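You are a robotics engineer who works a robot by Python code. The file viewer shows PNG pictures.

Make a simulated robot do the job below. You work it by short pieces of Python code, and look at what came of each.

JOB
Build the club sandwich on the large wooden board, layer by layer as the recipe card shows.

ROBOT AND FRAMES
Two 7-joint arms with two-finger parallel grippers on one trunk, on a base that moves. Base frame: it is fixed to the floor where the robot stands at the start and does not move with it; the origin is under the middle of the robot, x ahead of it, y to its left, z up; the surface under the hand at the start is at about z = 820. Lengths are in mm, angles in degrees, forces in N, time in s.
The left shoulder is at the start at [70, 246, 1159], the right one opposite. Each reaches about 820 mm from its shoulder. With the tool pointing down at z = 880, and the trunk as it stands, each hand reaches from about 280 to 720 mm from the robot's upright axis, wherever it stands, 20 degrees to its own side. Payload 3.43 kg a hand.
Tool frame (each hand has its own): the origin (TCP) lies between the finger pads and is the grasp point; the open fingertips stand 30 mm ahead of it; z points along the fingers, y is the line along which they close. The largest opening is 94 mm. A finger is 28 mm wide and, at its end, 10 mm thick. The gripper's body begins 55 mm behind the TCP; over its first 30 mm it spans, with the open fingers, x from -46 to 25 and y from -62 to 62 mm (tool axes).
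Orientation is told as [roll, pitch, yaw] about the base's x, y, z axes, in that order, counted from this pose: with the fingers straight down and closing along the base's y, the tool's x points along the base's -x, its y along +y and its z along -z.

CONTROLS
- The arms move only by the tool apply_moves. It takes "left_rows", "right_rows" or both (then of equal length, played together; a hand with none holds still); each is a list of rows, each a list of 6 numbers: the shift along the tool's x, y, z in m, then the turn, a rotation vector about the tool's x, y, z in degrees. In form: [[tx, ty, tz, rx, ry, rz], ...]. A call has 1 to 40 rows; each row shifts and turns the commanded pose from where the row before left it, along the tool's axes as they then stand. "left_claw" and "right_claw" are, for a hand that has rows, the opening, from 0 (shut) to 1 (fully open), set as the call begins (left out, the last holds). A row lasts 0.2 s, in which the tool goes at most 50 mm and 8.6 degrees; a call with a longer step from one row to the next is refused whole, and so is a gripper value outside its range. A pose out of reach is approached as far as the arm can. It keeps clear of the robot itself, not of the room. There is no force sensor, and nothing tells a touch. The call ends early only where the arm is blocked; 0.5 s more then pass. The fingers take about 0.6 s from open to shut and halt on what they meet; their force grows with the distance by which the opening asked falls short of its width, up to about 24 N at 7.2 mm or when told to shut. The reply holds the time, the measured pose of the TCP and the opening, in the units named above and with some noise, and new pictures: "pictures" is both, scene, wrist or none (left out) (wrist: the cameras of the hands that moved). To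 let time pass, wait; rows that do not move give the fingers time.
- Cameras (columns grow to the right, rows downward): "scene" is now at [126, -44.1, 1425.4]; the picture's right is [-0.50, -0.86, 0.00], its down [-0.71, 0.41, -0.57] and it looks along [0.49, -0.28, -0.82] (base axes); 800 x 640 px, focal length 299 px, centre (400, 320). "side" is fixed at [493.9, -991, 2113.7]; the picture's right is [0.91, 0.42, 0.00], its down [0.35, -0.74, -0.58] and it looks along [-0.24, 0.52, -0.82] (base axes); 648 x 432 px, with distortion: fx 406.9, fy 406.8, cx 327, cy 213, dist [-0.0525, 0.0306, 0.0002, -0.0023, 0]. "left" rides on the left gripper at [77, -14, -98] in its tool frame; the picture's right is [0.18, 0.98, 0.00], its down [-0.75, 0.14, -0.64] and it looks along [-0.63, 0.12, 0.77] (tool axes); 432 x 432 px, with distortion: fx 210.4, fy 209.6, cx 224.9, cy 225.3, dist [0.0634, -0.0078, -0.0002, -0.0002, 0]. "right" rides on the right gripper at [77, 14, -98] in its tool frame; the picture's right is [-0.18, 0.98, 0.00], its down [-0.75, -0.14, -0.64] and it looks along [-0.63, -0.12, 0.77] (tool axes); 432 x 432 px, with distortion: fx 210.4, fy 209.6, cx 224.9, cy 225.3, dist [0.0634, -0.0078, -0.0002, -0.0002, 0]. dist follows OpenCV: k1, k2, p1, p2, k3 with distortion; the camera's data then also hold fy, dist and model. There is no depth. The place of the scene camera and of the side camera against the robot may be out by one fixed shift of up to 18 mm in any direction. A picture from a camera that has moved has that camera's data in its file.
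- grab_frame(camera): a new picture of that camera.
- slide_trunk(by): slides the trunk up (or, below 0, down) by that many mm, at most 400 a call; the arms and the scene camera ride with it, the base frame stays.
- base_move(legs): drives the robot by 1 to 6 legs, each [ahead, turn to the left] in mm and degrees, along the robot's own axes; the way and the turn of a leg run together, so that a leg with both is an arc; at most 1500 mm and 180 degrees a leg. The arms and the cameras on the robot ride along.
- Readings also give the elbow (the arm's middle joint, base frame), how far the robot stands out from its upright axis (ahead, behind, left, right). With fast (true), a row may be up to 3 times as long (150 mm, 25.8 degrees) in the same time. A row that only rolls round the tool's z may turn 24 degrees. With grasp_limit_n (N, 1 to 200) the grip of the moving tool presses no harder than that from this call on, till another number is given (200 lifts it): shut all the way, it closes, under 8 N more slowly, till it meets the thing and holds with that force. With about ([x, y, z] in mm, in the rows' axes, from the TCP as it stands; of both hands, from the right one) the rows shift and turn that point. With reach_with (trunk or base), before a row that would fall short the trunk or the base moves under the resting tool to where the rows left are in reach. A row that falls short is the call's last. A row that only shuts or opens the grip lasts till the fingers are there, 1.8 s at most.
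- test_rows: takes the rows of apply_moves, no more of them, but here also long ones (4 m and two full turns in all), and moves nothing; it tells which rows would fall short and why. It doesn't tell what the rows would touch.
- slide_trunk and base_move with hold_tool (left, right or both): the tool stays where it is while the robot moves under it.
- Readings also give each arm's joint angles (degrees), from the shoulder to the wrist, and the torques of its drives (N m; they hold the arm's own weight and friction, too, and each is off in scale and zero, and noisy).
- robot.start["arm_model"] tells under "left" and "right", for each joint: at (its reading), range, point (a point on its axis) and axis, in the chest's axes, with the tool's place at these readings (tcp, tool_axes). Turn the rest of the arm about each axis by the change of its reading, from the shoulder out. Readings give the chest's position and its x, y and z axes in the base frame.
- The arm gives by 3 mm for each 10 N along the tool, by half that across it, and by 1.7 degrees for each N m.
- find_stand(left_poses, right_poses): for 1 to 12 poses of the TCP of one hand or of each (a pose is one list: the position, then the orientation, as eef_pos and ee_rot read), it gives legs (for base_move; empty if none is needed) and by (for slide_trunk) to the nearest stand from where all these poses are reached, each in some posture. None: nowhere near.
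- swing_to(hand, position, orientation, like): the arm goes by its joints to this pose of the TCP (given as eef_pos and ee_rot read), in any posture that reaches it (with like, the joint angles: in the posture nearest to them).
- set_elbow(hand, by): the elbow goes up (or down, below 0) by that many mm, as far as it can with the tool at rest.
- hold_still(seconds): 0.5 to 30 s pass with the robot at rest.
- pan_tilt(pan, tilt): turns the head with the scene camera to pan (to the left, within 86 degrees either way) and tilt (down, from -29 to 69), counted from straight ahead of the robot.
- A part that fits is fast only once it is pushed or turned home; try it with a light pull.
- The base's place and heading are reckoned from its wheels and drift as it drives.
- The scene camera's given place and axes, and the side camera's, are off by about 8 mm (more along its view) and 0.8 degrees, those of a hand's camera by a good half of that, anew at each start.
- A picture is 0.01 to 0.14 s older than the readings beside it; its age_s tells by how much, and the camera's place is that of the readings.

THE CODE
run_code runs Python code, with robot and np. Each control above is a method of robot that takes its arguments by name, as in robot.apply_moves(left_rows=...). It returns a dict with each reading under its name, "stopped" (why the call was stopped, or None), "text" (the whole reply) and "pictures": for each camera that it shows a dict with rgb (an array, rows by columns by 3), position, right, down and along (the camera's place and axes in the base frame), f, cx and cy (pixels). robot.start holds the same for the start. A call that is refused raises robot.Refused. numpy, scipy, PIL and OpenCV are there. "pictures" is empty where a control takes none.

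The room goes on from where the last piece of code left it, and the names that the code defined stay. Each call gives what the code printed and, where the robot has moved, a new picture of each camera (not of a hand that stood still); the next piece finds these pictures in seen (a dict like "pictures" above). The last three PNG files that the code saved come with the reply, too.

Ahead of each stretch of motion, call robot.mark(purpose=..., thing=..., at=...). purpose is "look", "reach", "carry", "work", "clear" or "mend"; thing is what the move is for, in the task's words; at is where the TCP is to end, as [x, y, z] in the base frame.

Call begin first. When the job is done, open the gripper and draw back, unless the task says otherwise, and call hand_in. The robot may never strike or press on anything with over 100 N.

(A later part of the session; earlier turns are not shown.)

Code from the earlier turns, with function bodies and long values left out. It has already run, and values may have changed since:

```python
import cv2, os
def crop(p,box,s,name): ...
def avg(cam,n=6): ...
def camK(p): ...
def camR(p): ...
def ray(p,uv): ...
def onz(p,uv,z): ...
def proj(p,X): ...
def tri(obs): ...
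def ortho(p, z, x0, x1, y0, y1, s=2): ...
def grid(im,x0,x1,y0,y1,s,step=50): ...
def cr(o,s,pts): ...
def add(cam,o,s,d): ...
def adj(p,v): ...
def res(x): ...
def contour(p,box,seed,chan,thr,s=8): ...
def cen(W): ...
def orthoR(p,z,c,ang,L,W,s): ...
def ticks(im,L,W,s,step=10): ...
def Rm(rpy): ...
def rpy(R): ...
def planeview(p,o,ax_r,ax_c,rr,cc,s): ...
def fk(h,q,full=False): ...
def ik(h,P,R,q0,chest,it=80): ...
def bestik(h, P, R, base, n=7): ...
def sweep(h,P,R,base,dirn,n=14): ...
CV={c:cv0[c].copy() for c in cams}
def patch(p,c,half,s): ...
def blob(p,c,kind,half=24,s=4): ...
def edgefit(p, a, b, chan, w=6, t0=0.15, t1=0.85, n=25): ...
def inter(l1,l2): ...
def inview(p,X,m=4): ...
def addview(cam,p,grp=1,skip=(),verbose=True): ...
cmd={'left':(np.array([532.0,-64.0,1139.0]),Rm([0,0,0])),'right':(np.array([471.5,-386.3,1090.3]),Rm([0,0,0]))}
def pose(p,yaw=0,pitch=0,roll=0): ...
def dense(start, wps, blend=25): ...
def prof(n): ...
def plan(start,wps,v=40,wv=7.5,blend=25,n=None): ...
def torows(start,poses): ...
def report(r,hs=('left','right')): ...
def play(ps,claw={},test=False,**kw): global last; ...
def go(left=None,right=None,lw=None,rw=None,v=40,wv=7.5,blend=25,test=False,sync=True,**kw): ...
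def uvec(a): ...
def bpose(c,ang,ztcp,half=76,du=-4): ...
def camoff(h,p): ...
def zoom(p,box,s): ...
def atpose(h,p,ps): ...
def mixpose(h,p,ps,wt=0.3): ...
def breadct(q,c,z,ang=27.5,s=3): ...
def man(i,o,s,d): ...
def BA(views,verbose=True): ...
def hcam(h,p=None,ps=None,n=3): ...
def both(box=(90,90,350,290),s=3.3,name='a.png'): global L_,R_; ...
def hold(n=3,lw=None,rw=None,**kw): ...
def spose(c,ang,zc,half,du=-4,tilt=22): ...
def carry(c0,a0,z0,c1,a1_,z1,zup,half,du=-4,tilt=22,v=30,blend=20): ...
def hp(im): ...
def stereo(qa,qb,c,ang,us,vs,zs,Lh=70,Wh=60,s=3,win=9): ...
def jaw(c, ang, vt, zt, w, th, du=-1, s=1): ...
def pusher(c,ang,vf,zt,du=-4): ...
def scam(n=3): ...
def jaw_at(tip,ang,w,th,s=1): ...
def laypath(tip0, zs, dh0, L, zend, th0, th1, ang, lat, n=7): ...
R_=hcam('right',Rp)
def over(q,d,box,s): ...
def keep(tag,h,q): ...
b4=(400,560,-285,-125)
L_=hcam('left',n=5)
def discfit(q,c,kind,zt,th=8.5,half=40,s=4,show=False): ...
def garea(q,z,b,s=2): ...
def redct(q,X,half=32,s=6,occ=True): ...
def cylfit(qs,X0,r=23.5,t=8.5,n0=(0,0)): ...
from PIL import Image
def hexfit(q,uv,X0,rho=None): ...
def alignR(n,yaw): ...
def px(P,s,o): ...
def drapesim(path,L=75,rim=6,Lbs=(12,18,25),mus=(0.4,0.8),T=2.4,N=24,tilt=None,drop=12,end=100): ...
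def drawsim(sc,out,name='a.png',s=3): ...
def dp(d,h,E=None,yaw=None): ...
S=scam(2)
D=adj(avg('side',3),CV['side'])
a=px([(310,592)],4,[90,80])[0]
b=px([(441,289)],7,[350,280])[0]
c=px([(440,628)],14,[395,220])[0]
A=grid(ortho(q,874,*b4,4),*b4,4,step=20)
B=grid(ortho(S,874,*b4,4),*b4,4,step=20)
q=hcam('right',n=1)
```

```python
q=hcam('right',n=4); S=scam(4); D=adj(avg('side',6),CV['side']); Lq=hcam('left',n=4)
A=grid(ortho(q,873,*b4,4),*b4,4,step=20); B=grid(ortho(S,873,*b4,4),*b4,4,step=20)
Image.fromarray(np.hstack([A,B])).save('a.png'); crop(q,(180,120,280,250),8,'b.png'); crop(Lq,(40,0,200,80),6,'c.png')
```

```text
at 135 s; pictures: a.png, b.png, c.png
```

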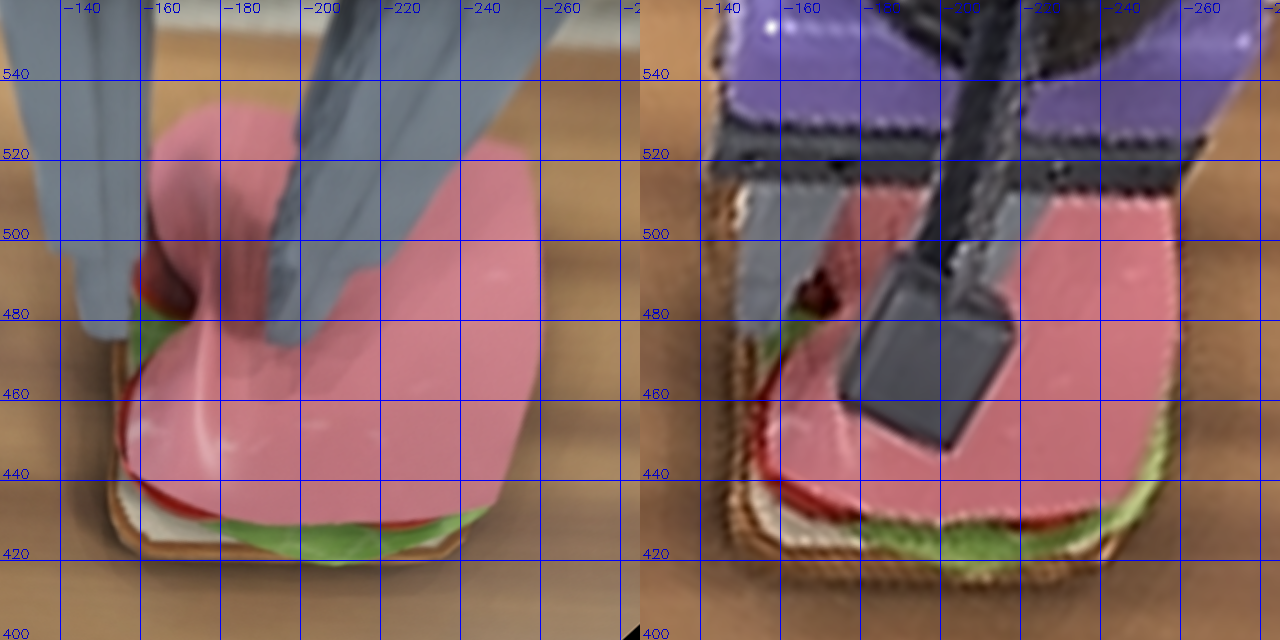

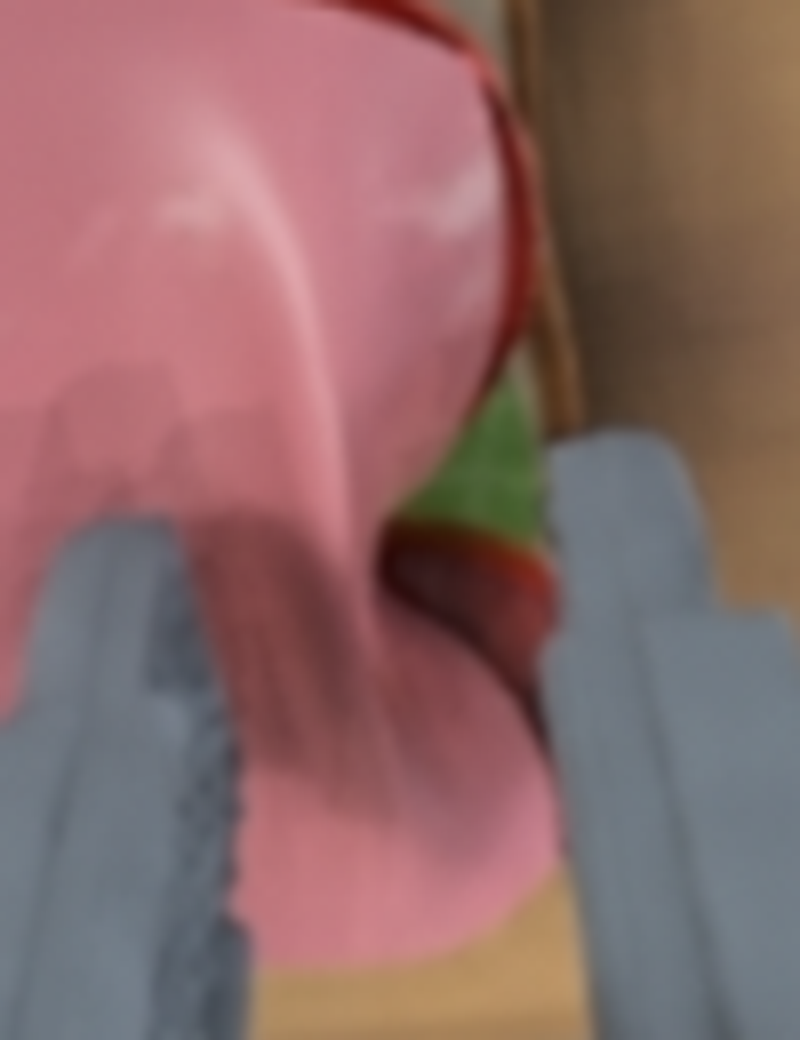

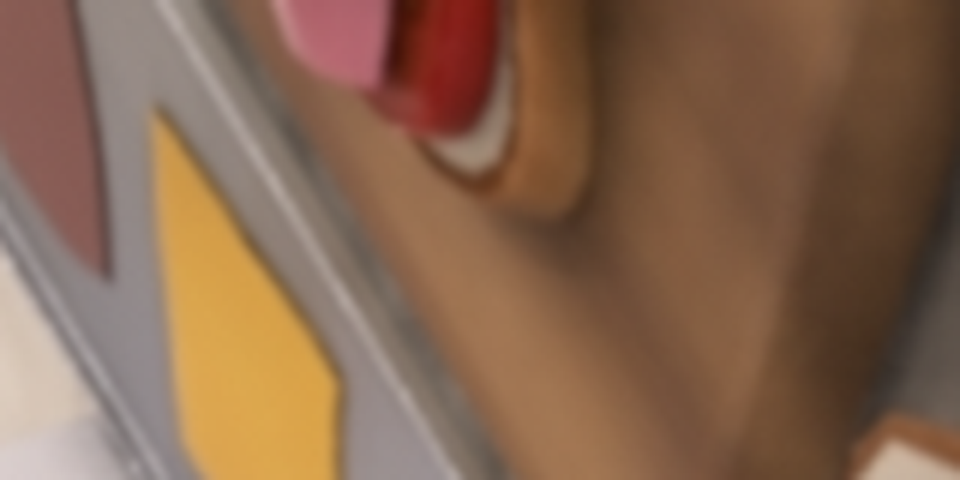

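```python
robot.mark(purpose='mend',thing='ham',at=list(dp(81,4)[0]))
play({'right':[dp(82,6.5),dp(81,4),dp(81,3.7)]},{'right':22},grasp_limit_n=200)
play({'right':[cmd['right']]},{'right':2.5},grasp_limit_n=9)
q=hcam('right',n=1); crop(q,(150,100,310,260),5,'a.png')
go(right=[dp(83,16)],v=8)
q=hcam('right',n=2); crop(q,(150,100,310,260),5,'b.png')
S=scam(2); crop(S,(350,310,440,390),8,'c.png')
```

```text
right [483.2, -174.6, 909.2] [-0.3, 0.3, -2.5] w 21.9 err [ 1.   0.4 -0.4] [-0.3  0.3  0. ] q [154, -10, 11, 131, 18, -26, 13] tau [9.54, 2.64, 0.33, -4.14, 0.03, 0.15, 0.09]
t 135.6 stopped None chest [115.4, 1.4, 1156.2]
right [483.3, -174.7, 909.2] [-0.2, 0.2, -2.5] w 4.2 err [ 1.1  0.3 -0.4] [-0.2  0.2  0. ] q [154, -10, 11, 131, 18, -26, 13] tau [9.58, 2.05, 0.55, -3.87, 0.11, 0.07, 0.11]
t 137.7 stopped None chest [115.2, 1.5, 1156.2]
right [482.6, -174.0, 920.9] [-0.2, 0.1, -2.5] w 4.2 err [ 0.3 -1.  -1. ] [-0.2  0.1  0. ] q [157, -10, 11, 132, 18, -28, 14] tau [9.89, 3.14, 0.67, -4.4, 0.19, -0.03, 0.14]
t 138.5 stopped None chest [115.0, 1.5, 1156.2]
at 138 s; pictures: scene, right, side, a.png, b.png, c.png
```

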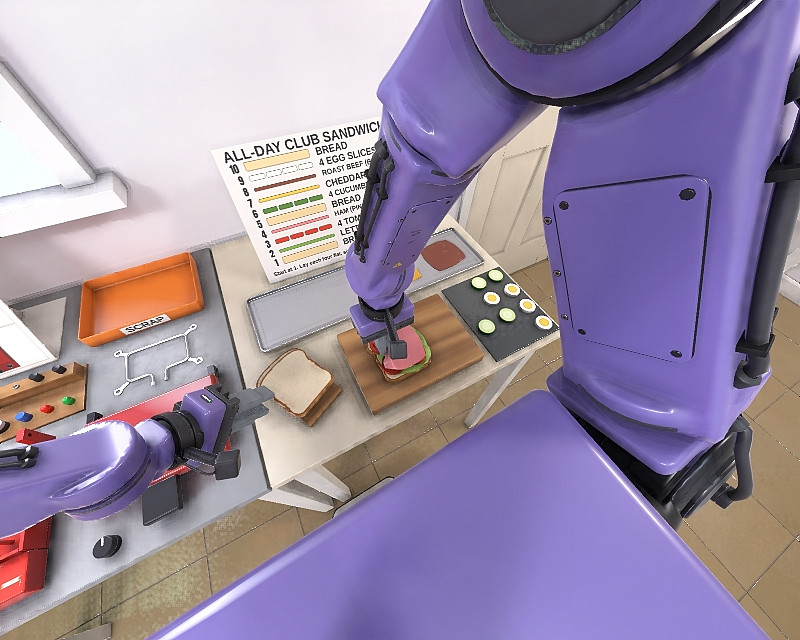

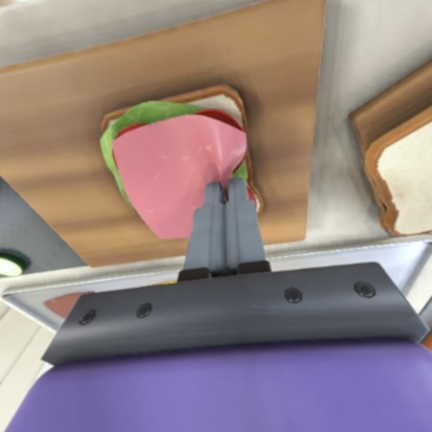

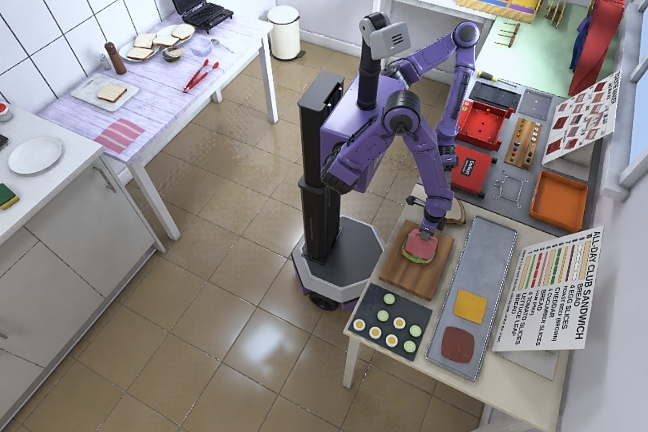

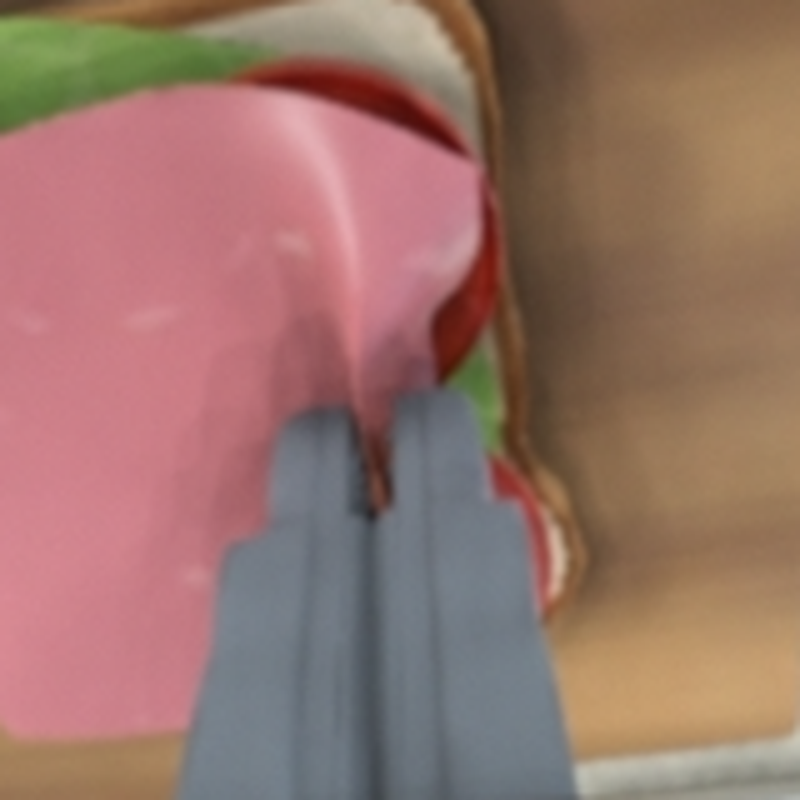

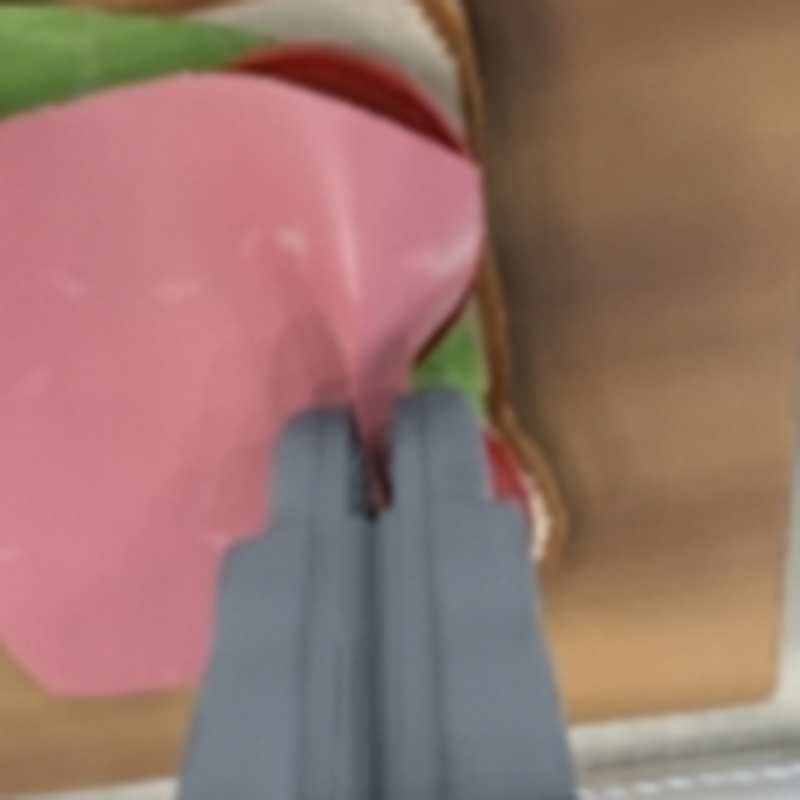

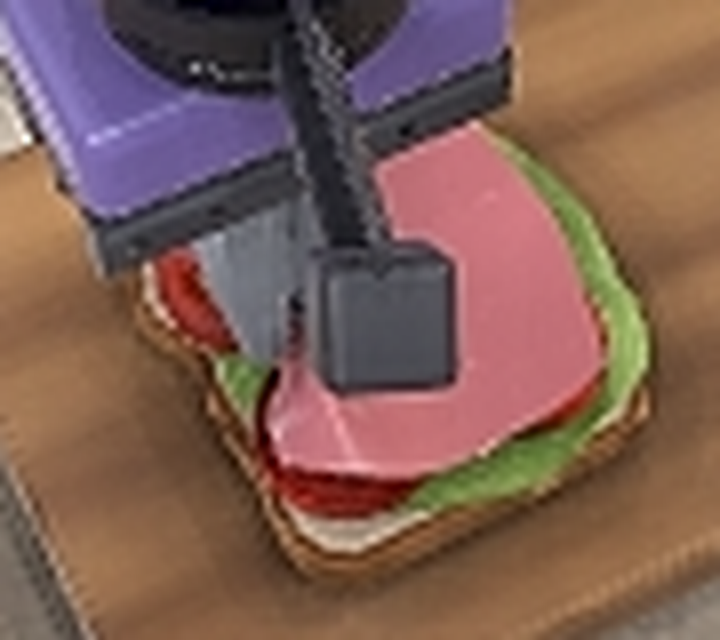

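```python
go(right=[dp(88,11),dp(88,4.5),dp(84,0.3)],v=6,blend=3)
q=hcam('right',n=1); crop(q,(150,100,310,260),5,'a.png')
play({'right':[dp(80,0.5),dp(77,1),dp(74,1.8),dp(71,3)]},{'right':18},grasp_limit_n=200)
q=hcam('right',n=2); crop(q,(150,100,310,260),5,'b.png')
S=scam(2); crop(S,(350,310,440,390),8,'c.png')
```

```text
right [485.0, -171.7, 905.3] [-0.1, 0.3, -2.6] w 4.2 err [ 2.7  0.3 -0.9] [-0.1  0.3 -0.1] q [154, -10, 11, 131, 18, -25, 13] tau [9.38, 2.46, 0.29, -3.61, -0.02, 0.11, 0.05]
t 139.8 stopped None chest [115.2, 1.6, 1156.2]
right [481.8, -186.0, 908.5] [-0.1, 0.2, -2.5] w 18.3 err [ 0.  -1.  -0.4] [-0.1  0.2  0. ] q [154, -9, 9, 132, 16, -25, 12] tau [10.2, 2.06, 0.31, -3.56, 0.04, 0.06, 0.1]
t 141.1 stopped None chest [115.1, 1.3, 1156.2]
at 141 s; pictures: scene, right, side, a.png, b.png, c.png
```

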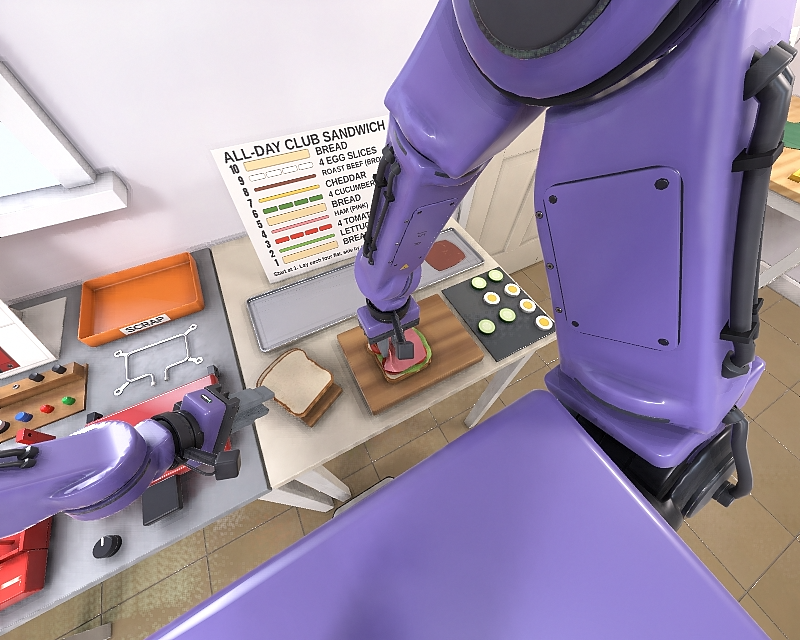

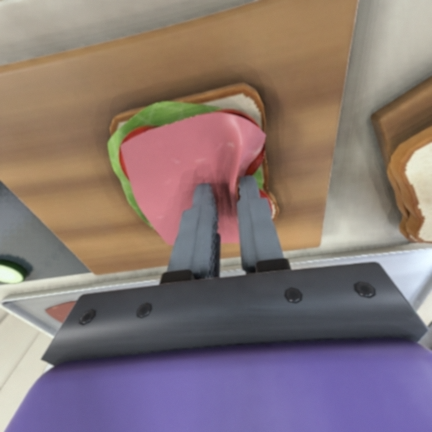

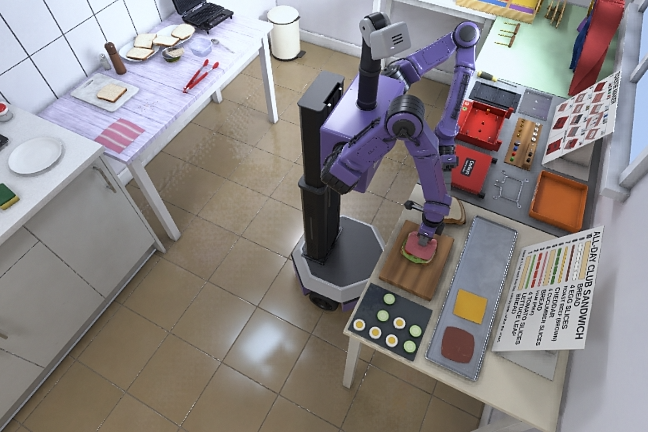

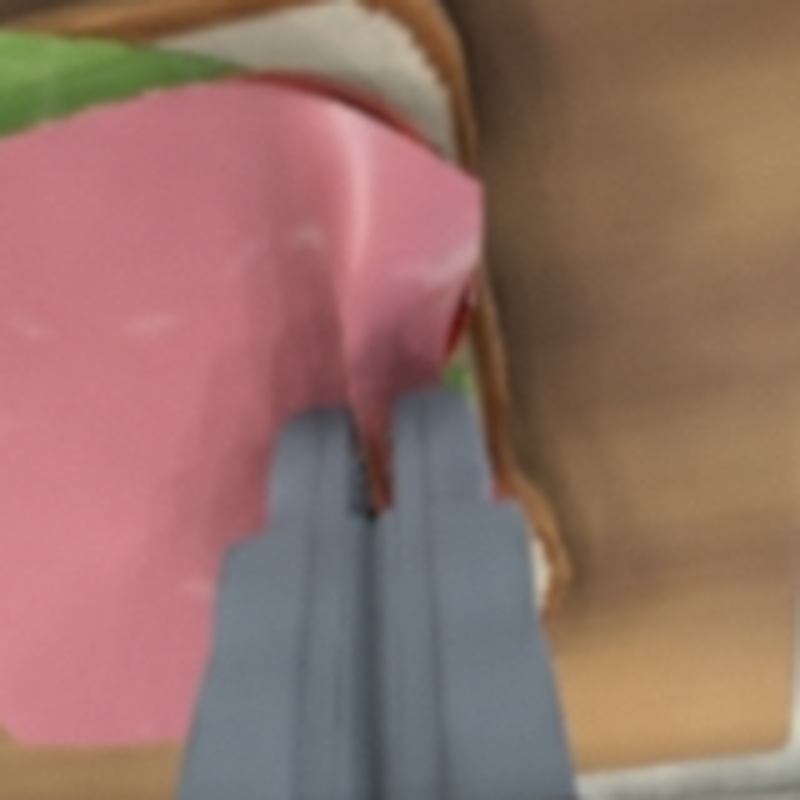

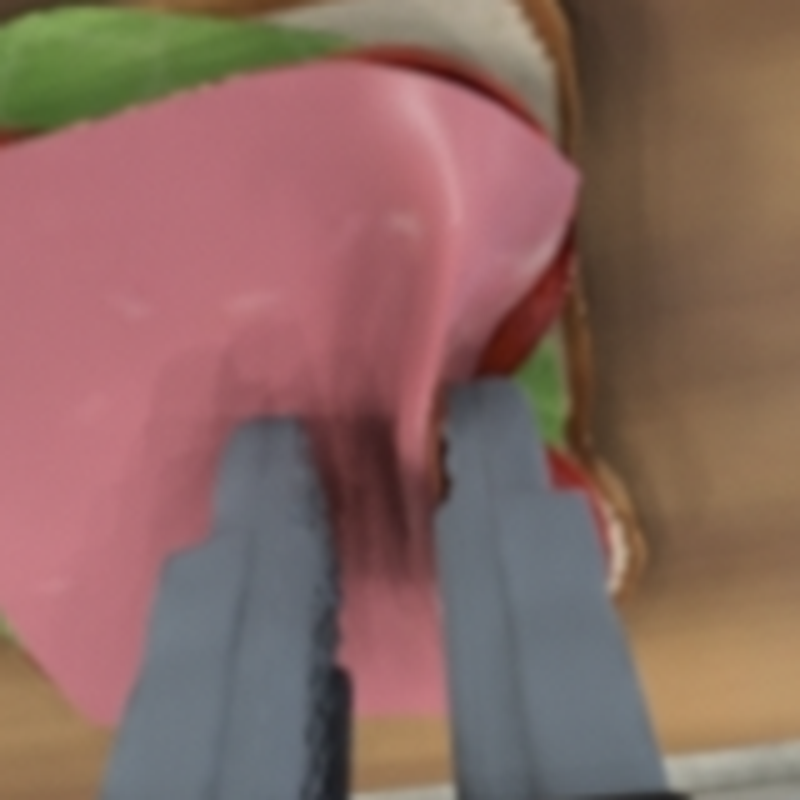

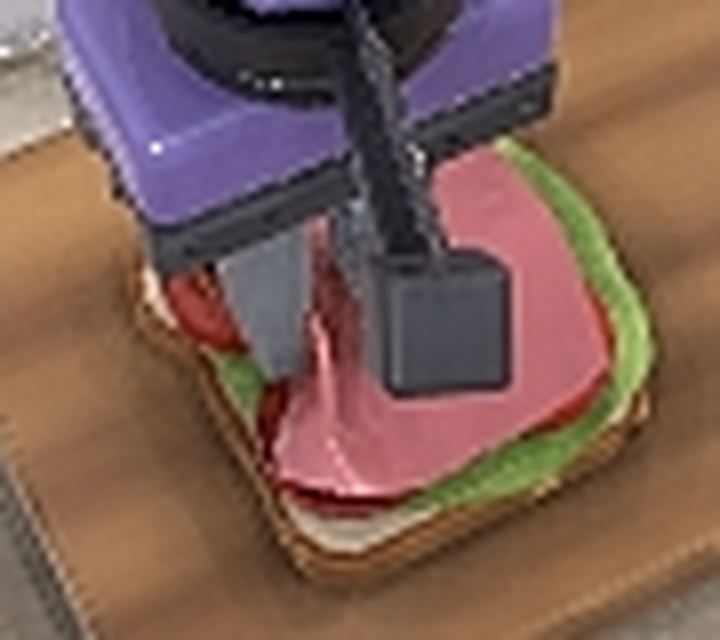

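```python
play({'right':[dp(84,6),dp(88,22),dp(88,40)]},{'right':64},grasp_limit_n=200)
q=hcam('right',n=3); S=scam(3); Lq=hcam('left',n=3)
A=grid(ortho(q,873,*b4,4),*b4,4,step=20); B=grid(ortho(S,873,*b4,4),*b4,4,step=20)
Image.fromarray(np.hstack([A,B])).save('a.png'); crop(q,(110,70,290,240),5,'b.png'); crop(Lq,(40,0,200,80),6,'c.png')
```

```text
right [483.7, -166.5, 945.1] [0.1, 0.3, -2.6] w 63.7 err [ 1.2  1.5 -0.8] [ 0.1  0.3 -0.1] q [162, -10, 12, 132, 19, -33, 17] tau [8.53, 2.65, 0.39, -5.1, 0.05, -0.01, 0.09]
t 142.2 stopped None chest [115.3, 1.6, 1156.2]
at 142 s; pictures: scene, right, side, a.png, b.png, c.png
```

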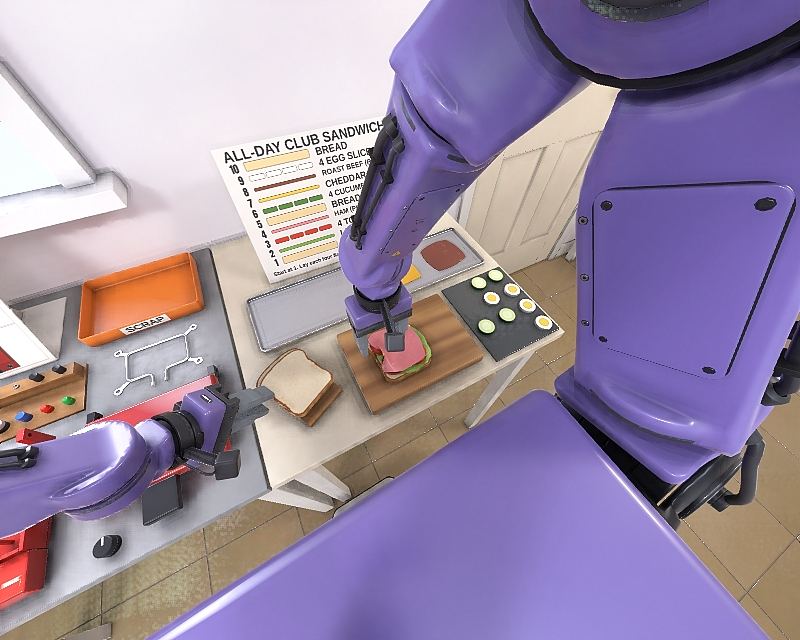

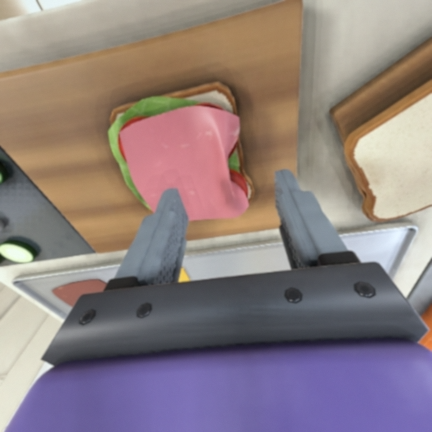

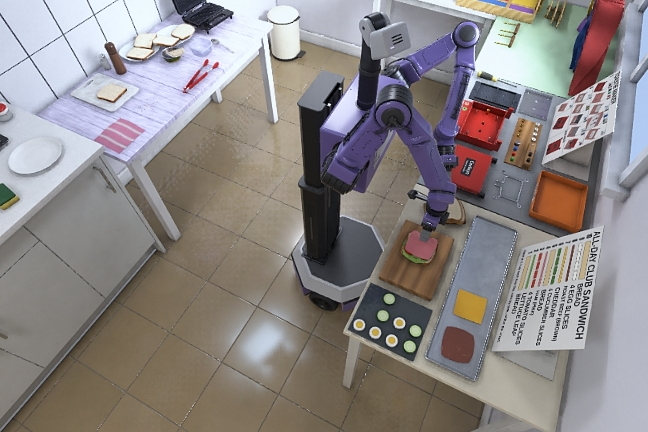

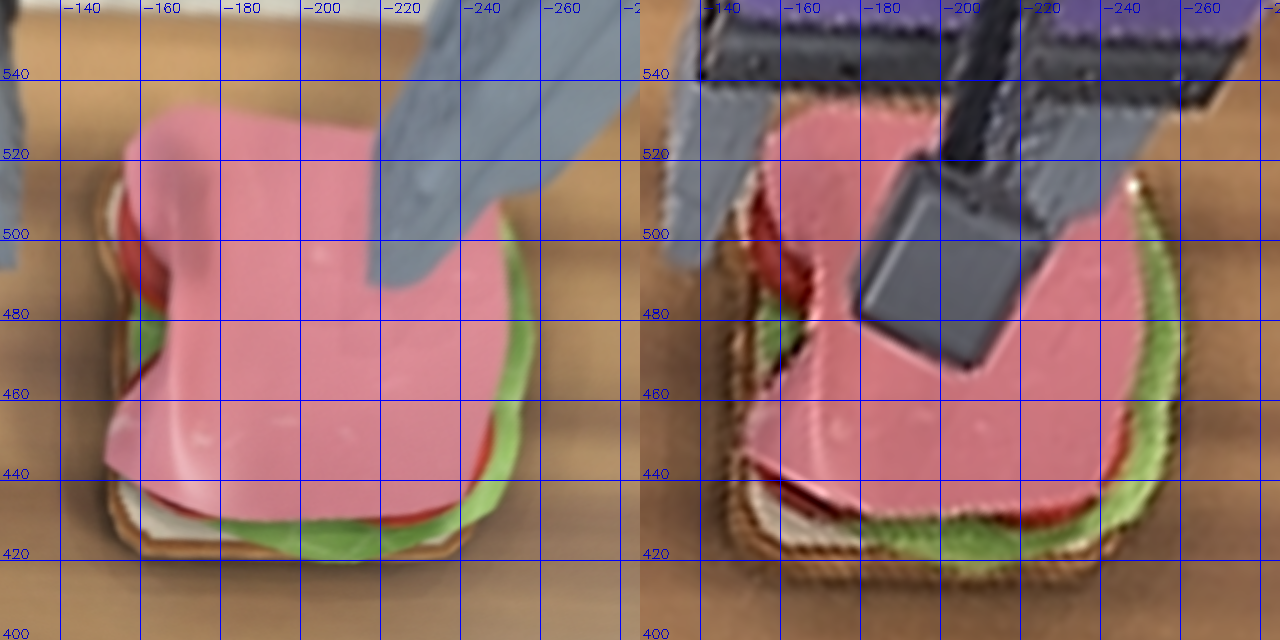

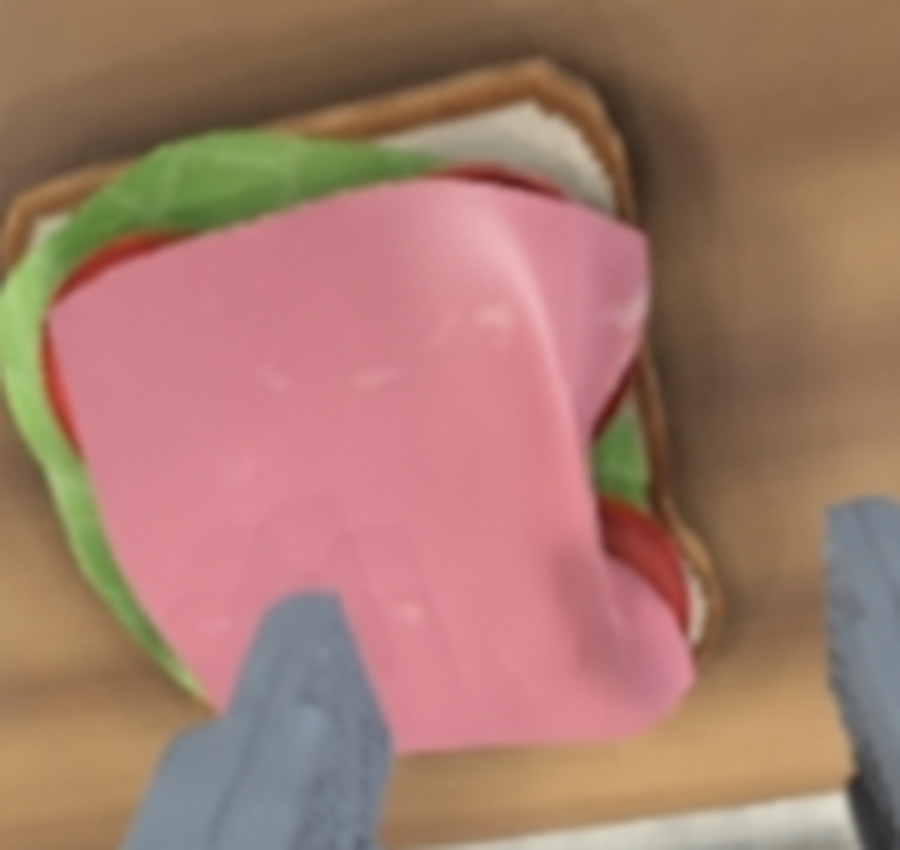

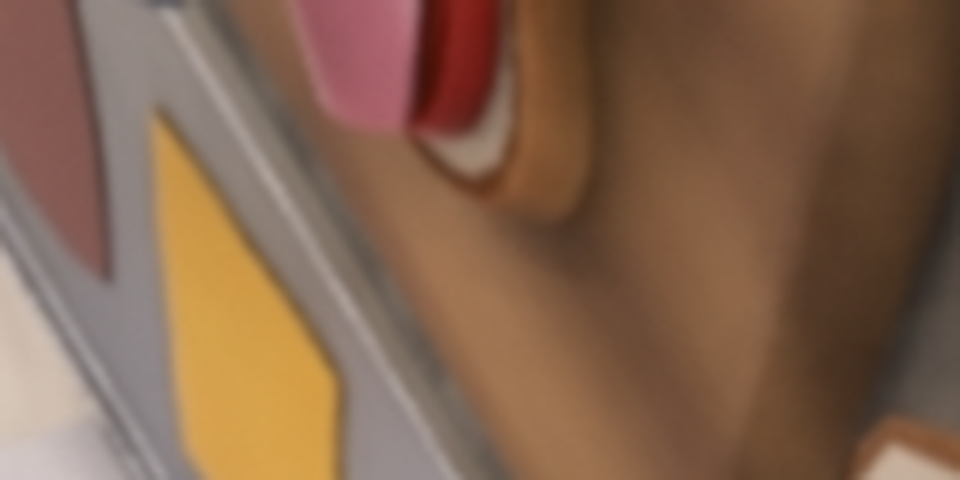

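```python
import linecache
ks=sorted([k for k in linecache.cache if k.startswith('code')],key=lambda s:int(s[4:]))
S=scam(5); D=adj(avg('side',6),CV['side']); Lq=hcam('left',n=4)
c2=np.array([519.3,1.4])
ims=[orthoR(p,860,c2,28,85,75,3) for p in (S,Lq,D)]
def cross(im,s=3,step=10):
    im=im.copy(); n0,n1=im.shape[0]//2,im.shape[1]//2
    for k in range(-8,9):
        col=(0,0,255) if k==0 else (0,160,255) if k%5==0 else None
        if col: 
            cv2.line(im,(0,n0+k*step*s),(im.shape[1],n0+k*step*s),col,1); cv2.line(im,(n1+k*step*s,0),(n1+k*step*s,im.shape[0]),col,1)
    return im
Image.fromarray(np.hstack([cross(i) for i in ims])).save('a.png')
```

```text
at 142 s; pictures: a.png
```

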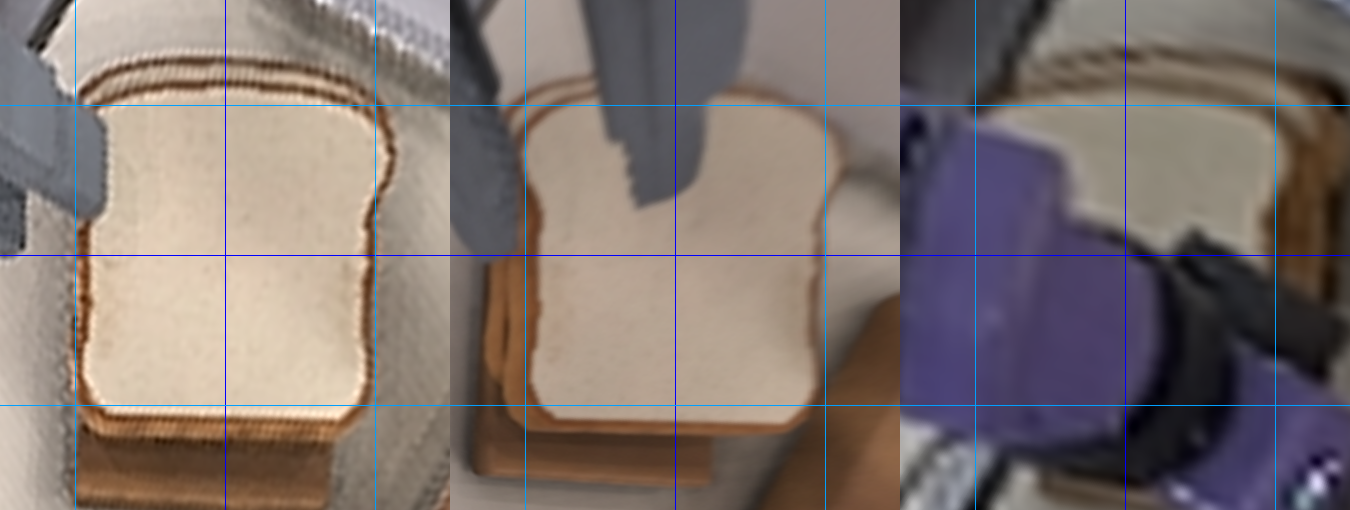

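```python
BC=np.array([521.2,1.0]); BA_=28
j00=jaw(BC,BA_,58,860,46,43); j0=jaw(BC,BA_,53.5,832.5,46,37,du=1)
p00=pusher(BC,BA_,-58,888,du=0); p0=pusher(BC,BA_,-55,850.2,du=0)
robot.mark(purpose='reach',thing='bread',at=j0[0].round().tolist())
pR=[pose((545,-75,945),24),p00,p0]
assert 'every row' in go(left=[j00,j0],right=pR,v=24,wv=6,blend=12,test=True)
go(left=[j00,j0],right=pR,lw=46,rw=0,v=24,wv=6,blend=12,grasp_limit_n=200)
both((40,20,400,290),2.4)
crop(avg('scene',3),(200,310,370,450),6,'c.png')
```

```text
10 rows: every row is in reach
left [492.1, 56.1, 868.8] [-53.1, -0.2, 28.1] w 46.2 err [-0.1 -1.5 -0.1] [ 0.  -0.2  0.1] q [104, 52, 39, 135, -14, 24, -8] tau [7.85, -0.99, 8.06, 2.09, -0.38, -0.13, 0.05]
right [553.3, -58.5, 879.8] [0.3, 0.2, 27.6] w 0.1 err [ 1.3 -1.7 -0.4] [ 0.2  0.3 -0.4] q [138, -14, 22, 106, 0, -36, 15] tau [13.1, 3.73, 1.94, -4.68, 0.03, 0.15, 0.16]
t 144.6 stopped None chest [115.2, 1.8, 1156.2]
at 145 s; pictures: scene, right, left, side, a.png, c.png
```

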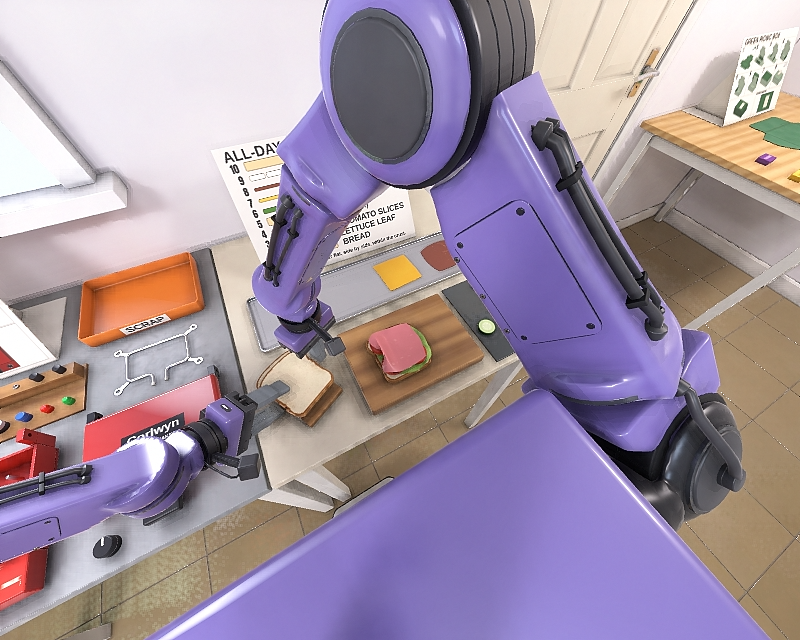

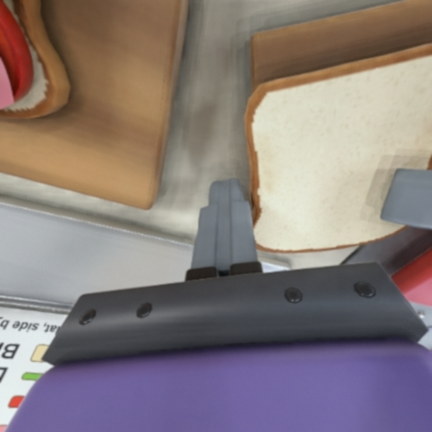

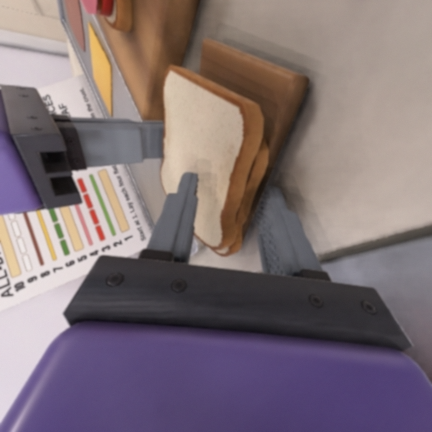

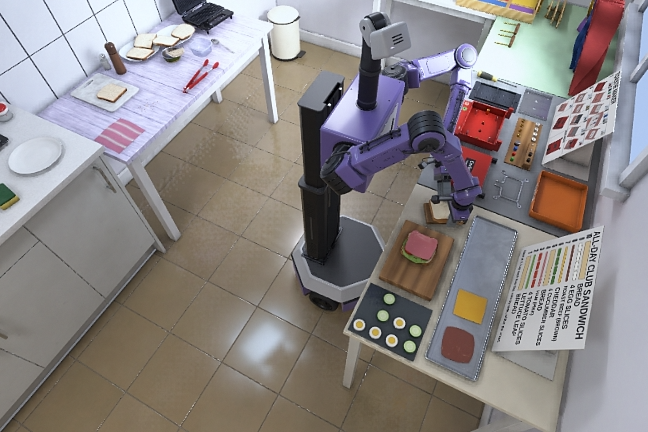

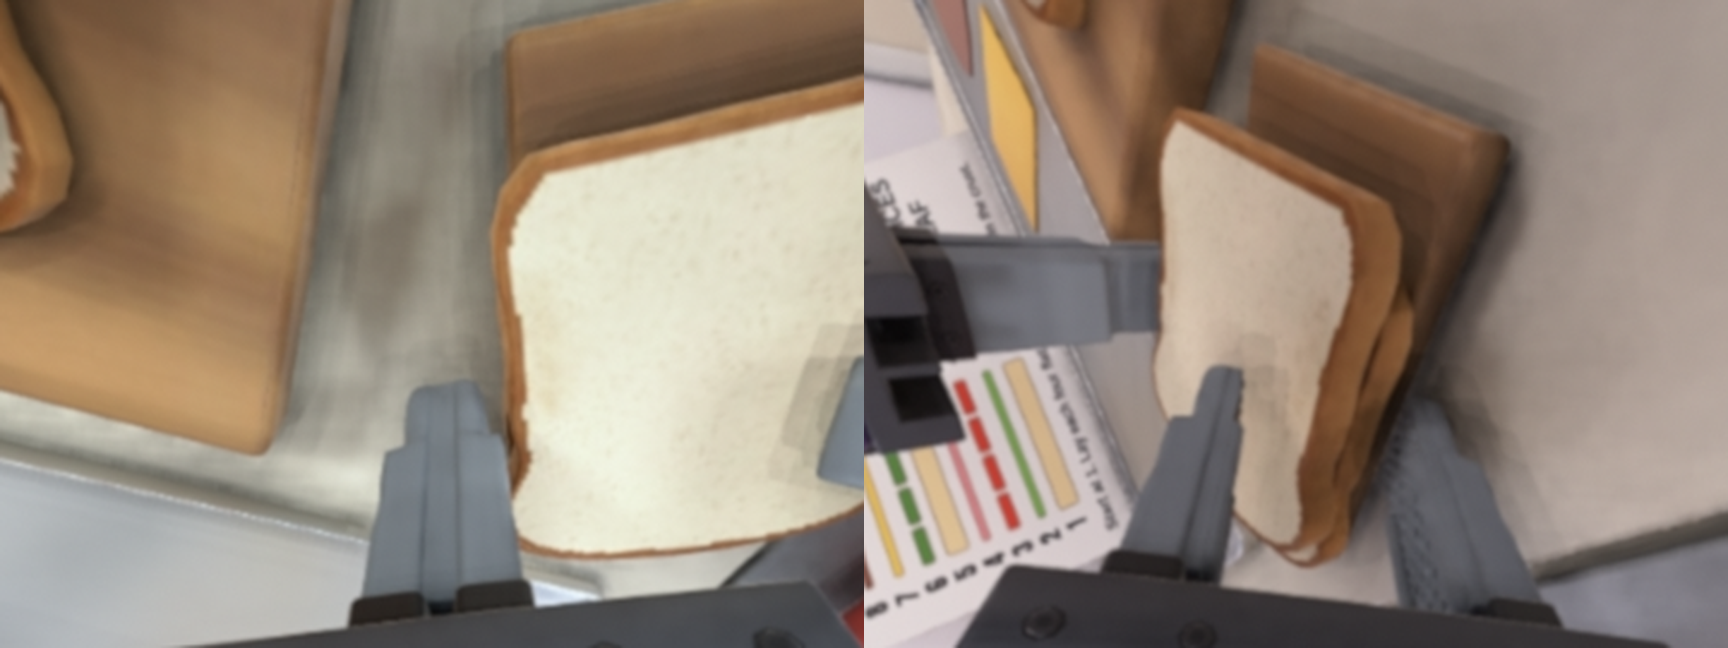

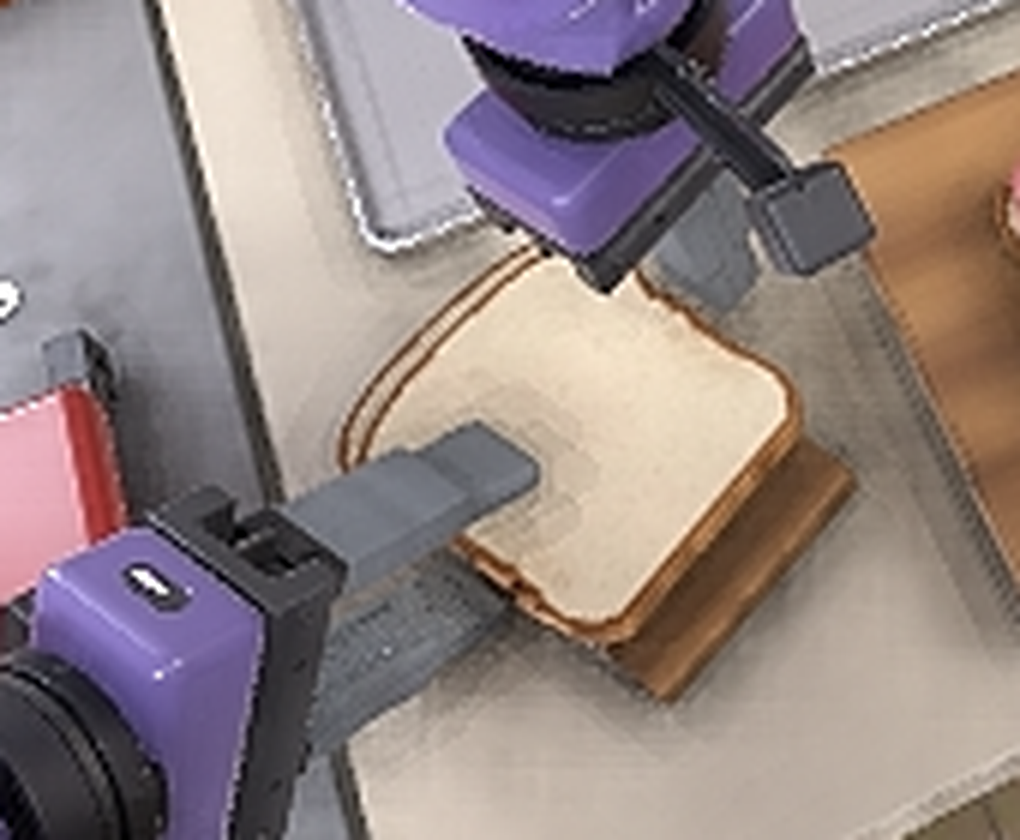

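```python
p1=pusher(BC,BA_,-33,850.0,du=0)
robot.mark(purpose='work',thing='bread',at=pusher(BC,BA_,-17,850,du=0)[0].round().tolist())
go(right=[p1],v=10)
both((40,20,400,290),2.4)
S=scam(3)
Image.fromarray(np.hstack([cross(orthoR(p,860,BC,28,85,90,3)) for p in (S,R_,L_)])).save('b.png')
```

```text
right [543.1, -37.3, 879.9] [0.2, 0.2, 27.7] w 0.1 err [ 1.5  0.1 -0.1] [ 0.1  0.3 -0.3] q [138, -15, 26, 106, -4, -36, 21] tau [12.36, 4.45, 2.49, -5.23, 0.12, 0.0, 0.13]
t 145.7 stopped None chest [115.2, 1.5, 1156.6]
at 146 s; pictures: scene, right, side, a.png, b.png
```

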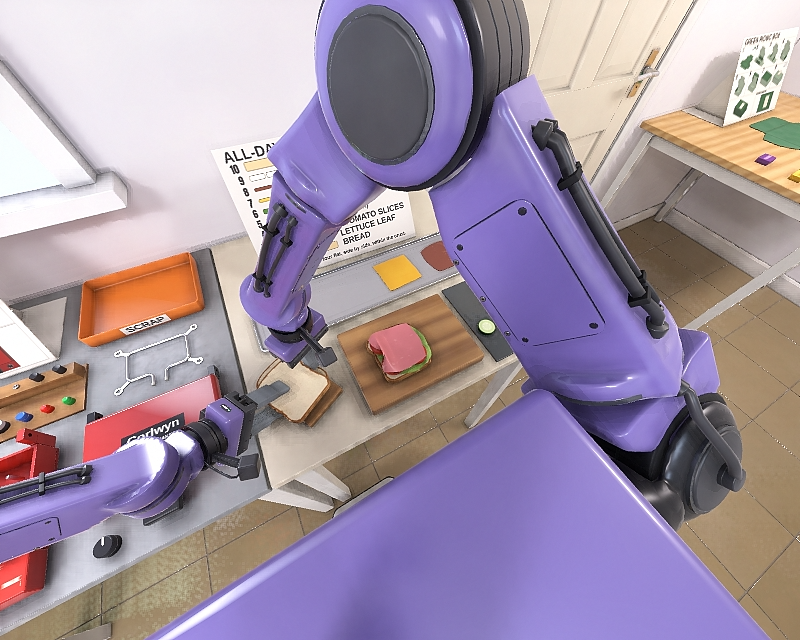

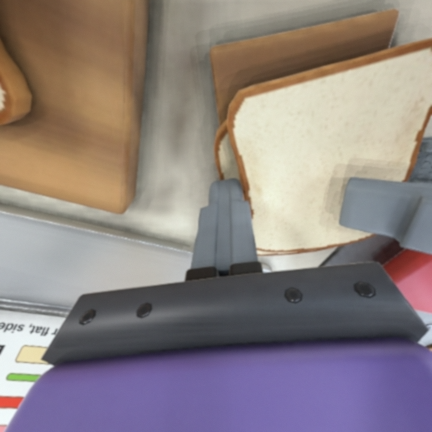

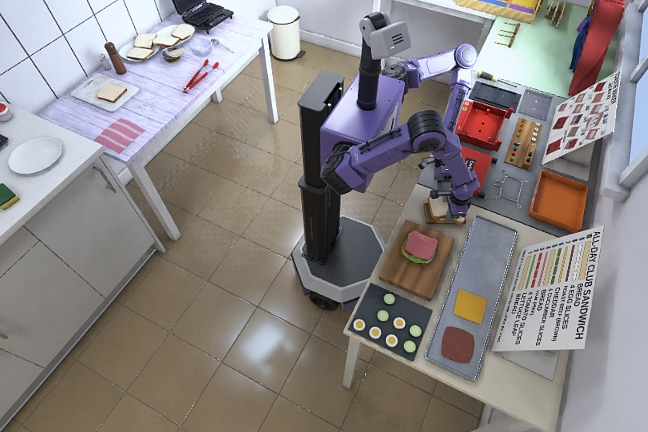

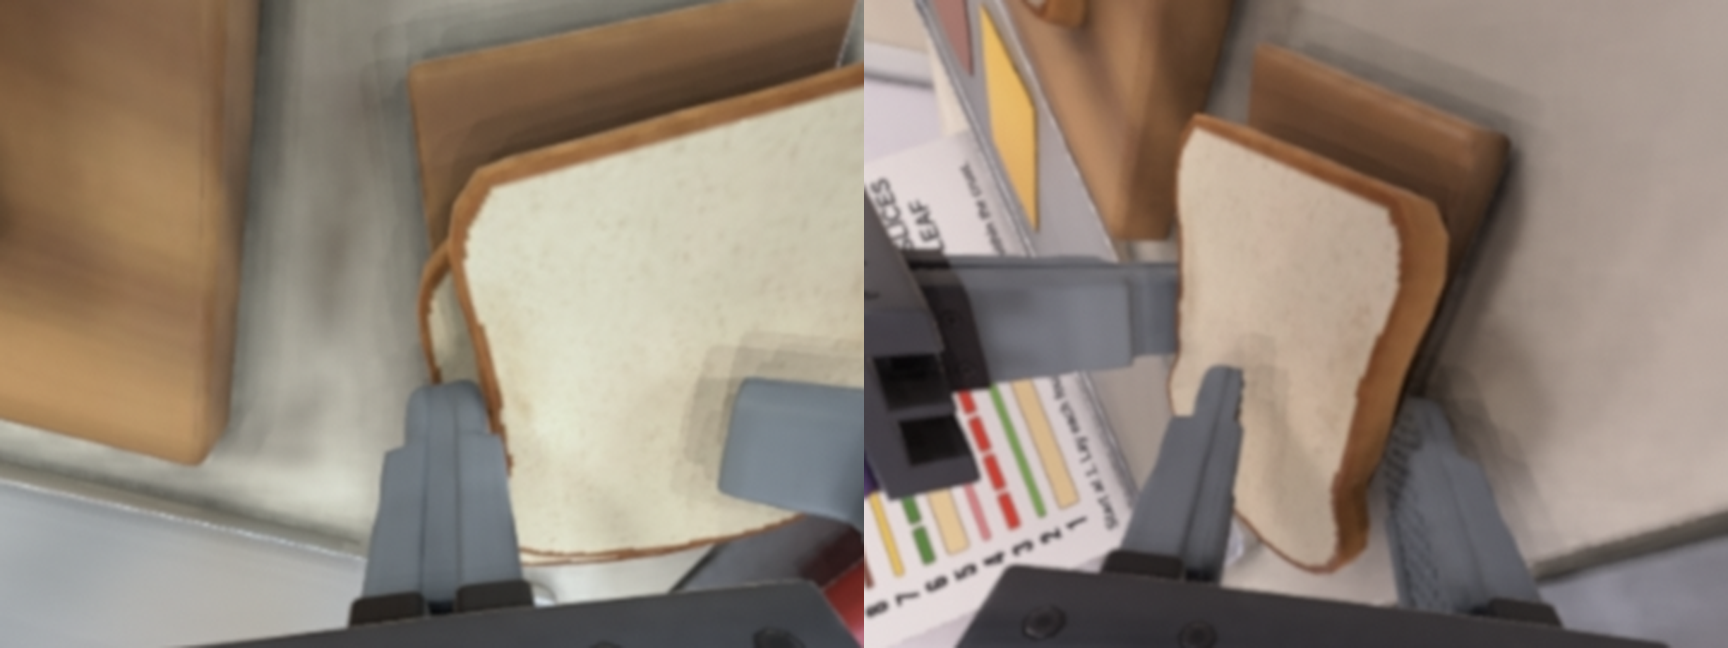

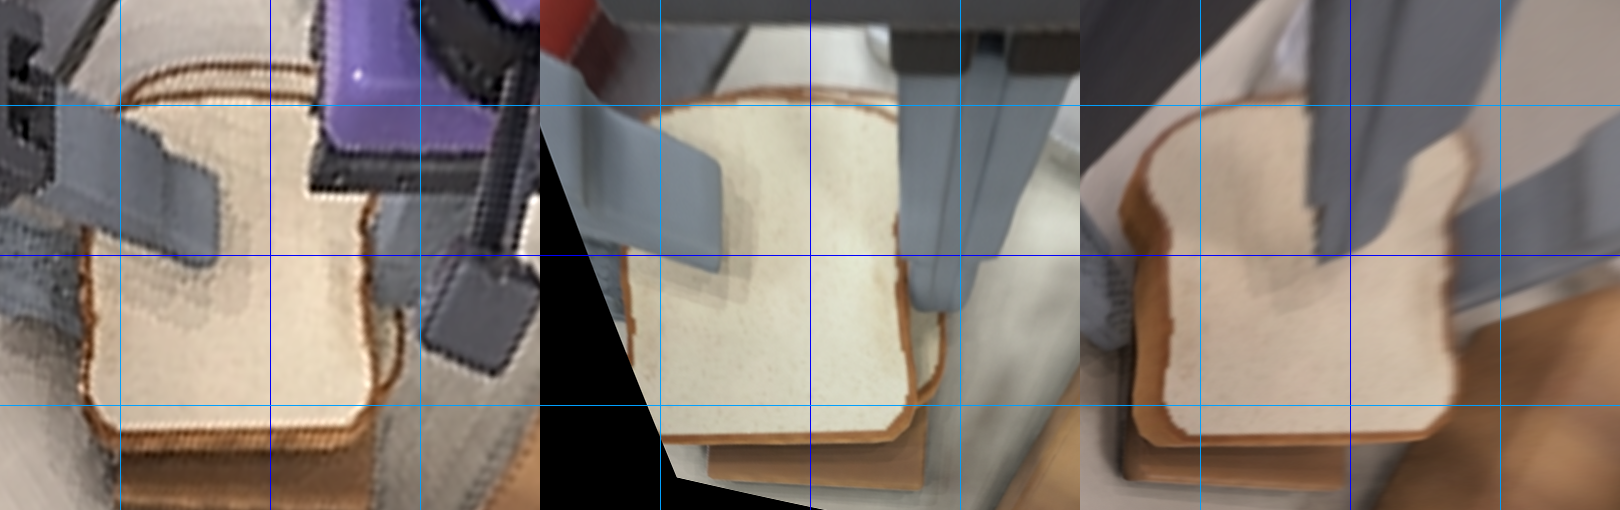

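```python
go(right=[pusher(BC,BA_,-16,849.8,du=-0.7)],v=10)
both((40,20,400,290),2.4)
S=scam(3)
Image.fromarray(np.hstack([cross(orthoR(p,860,BC,28,85,100,3)) for p in (S,R_,L_)])).save('b.png')
```

```text
right [533.9, -22.5, 879.7] [0.2, 0.2, 27.7] w 0.1 err [ 0.9  0.2 -0.1] [ 0.1  0.3 -0.3] q [137, -14, 29, 106, -8, -36, 28] tau [12.59, 5.28, 3.12, -4.4, 0.32, 0.07, 0.06]
t 146.6 stopped None chest [115.2, 1.4, 1156.1]
at 147 s; pictures: scene, right, side, a.png, b.png
```

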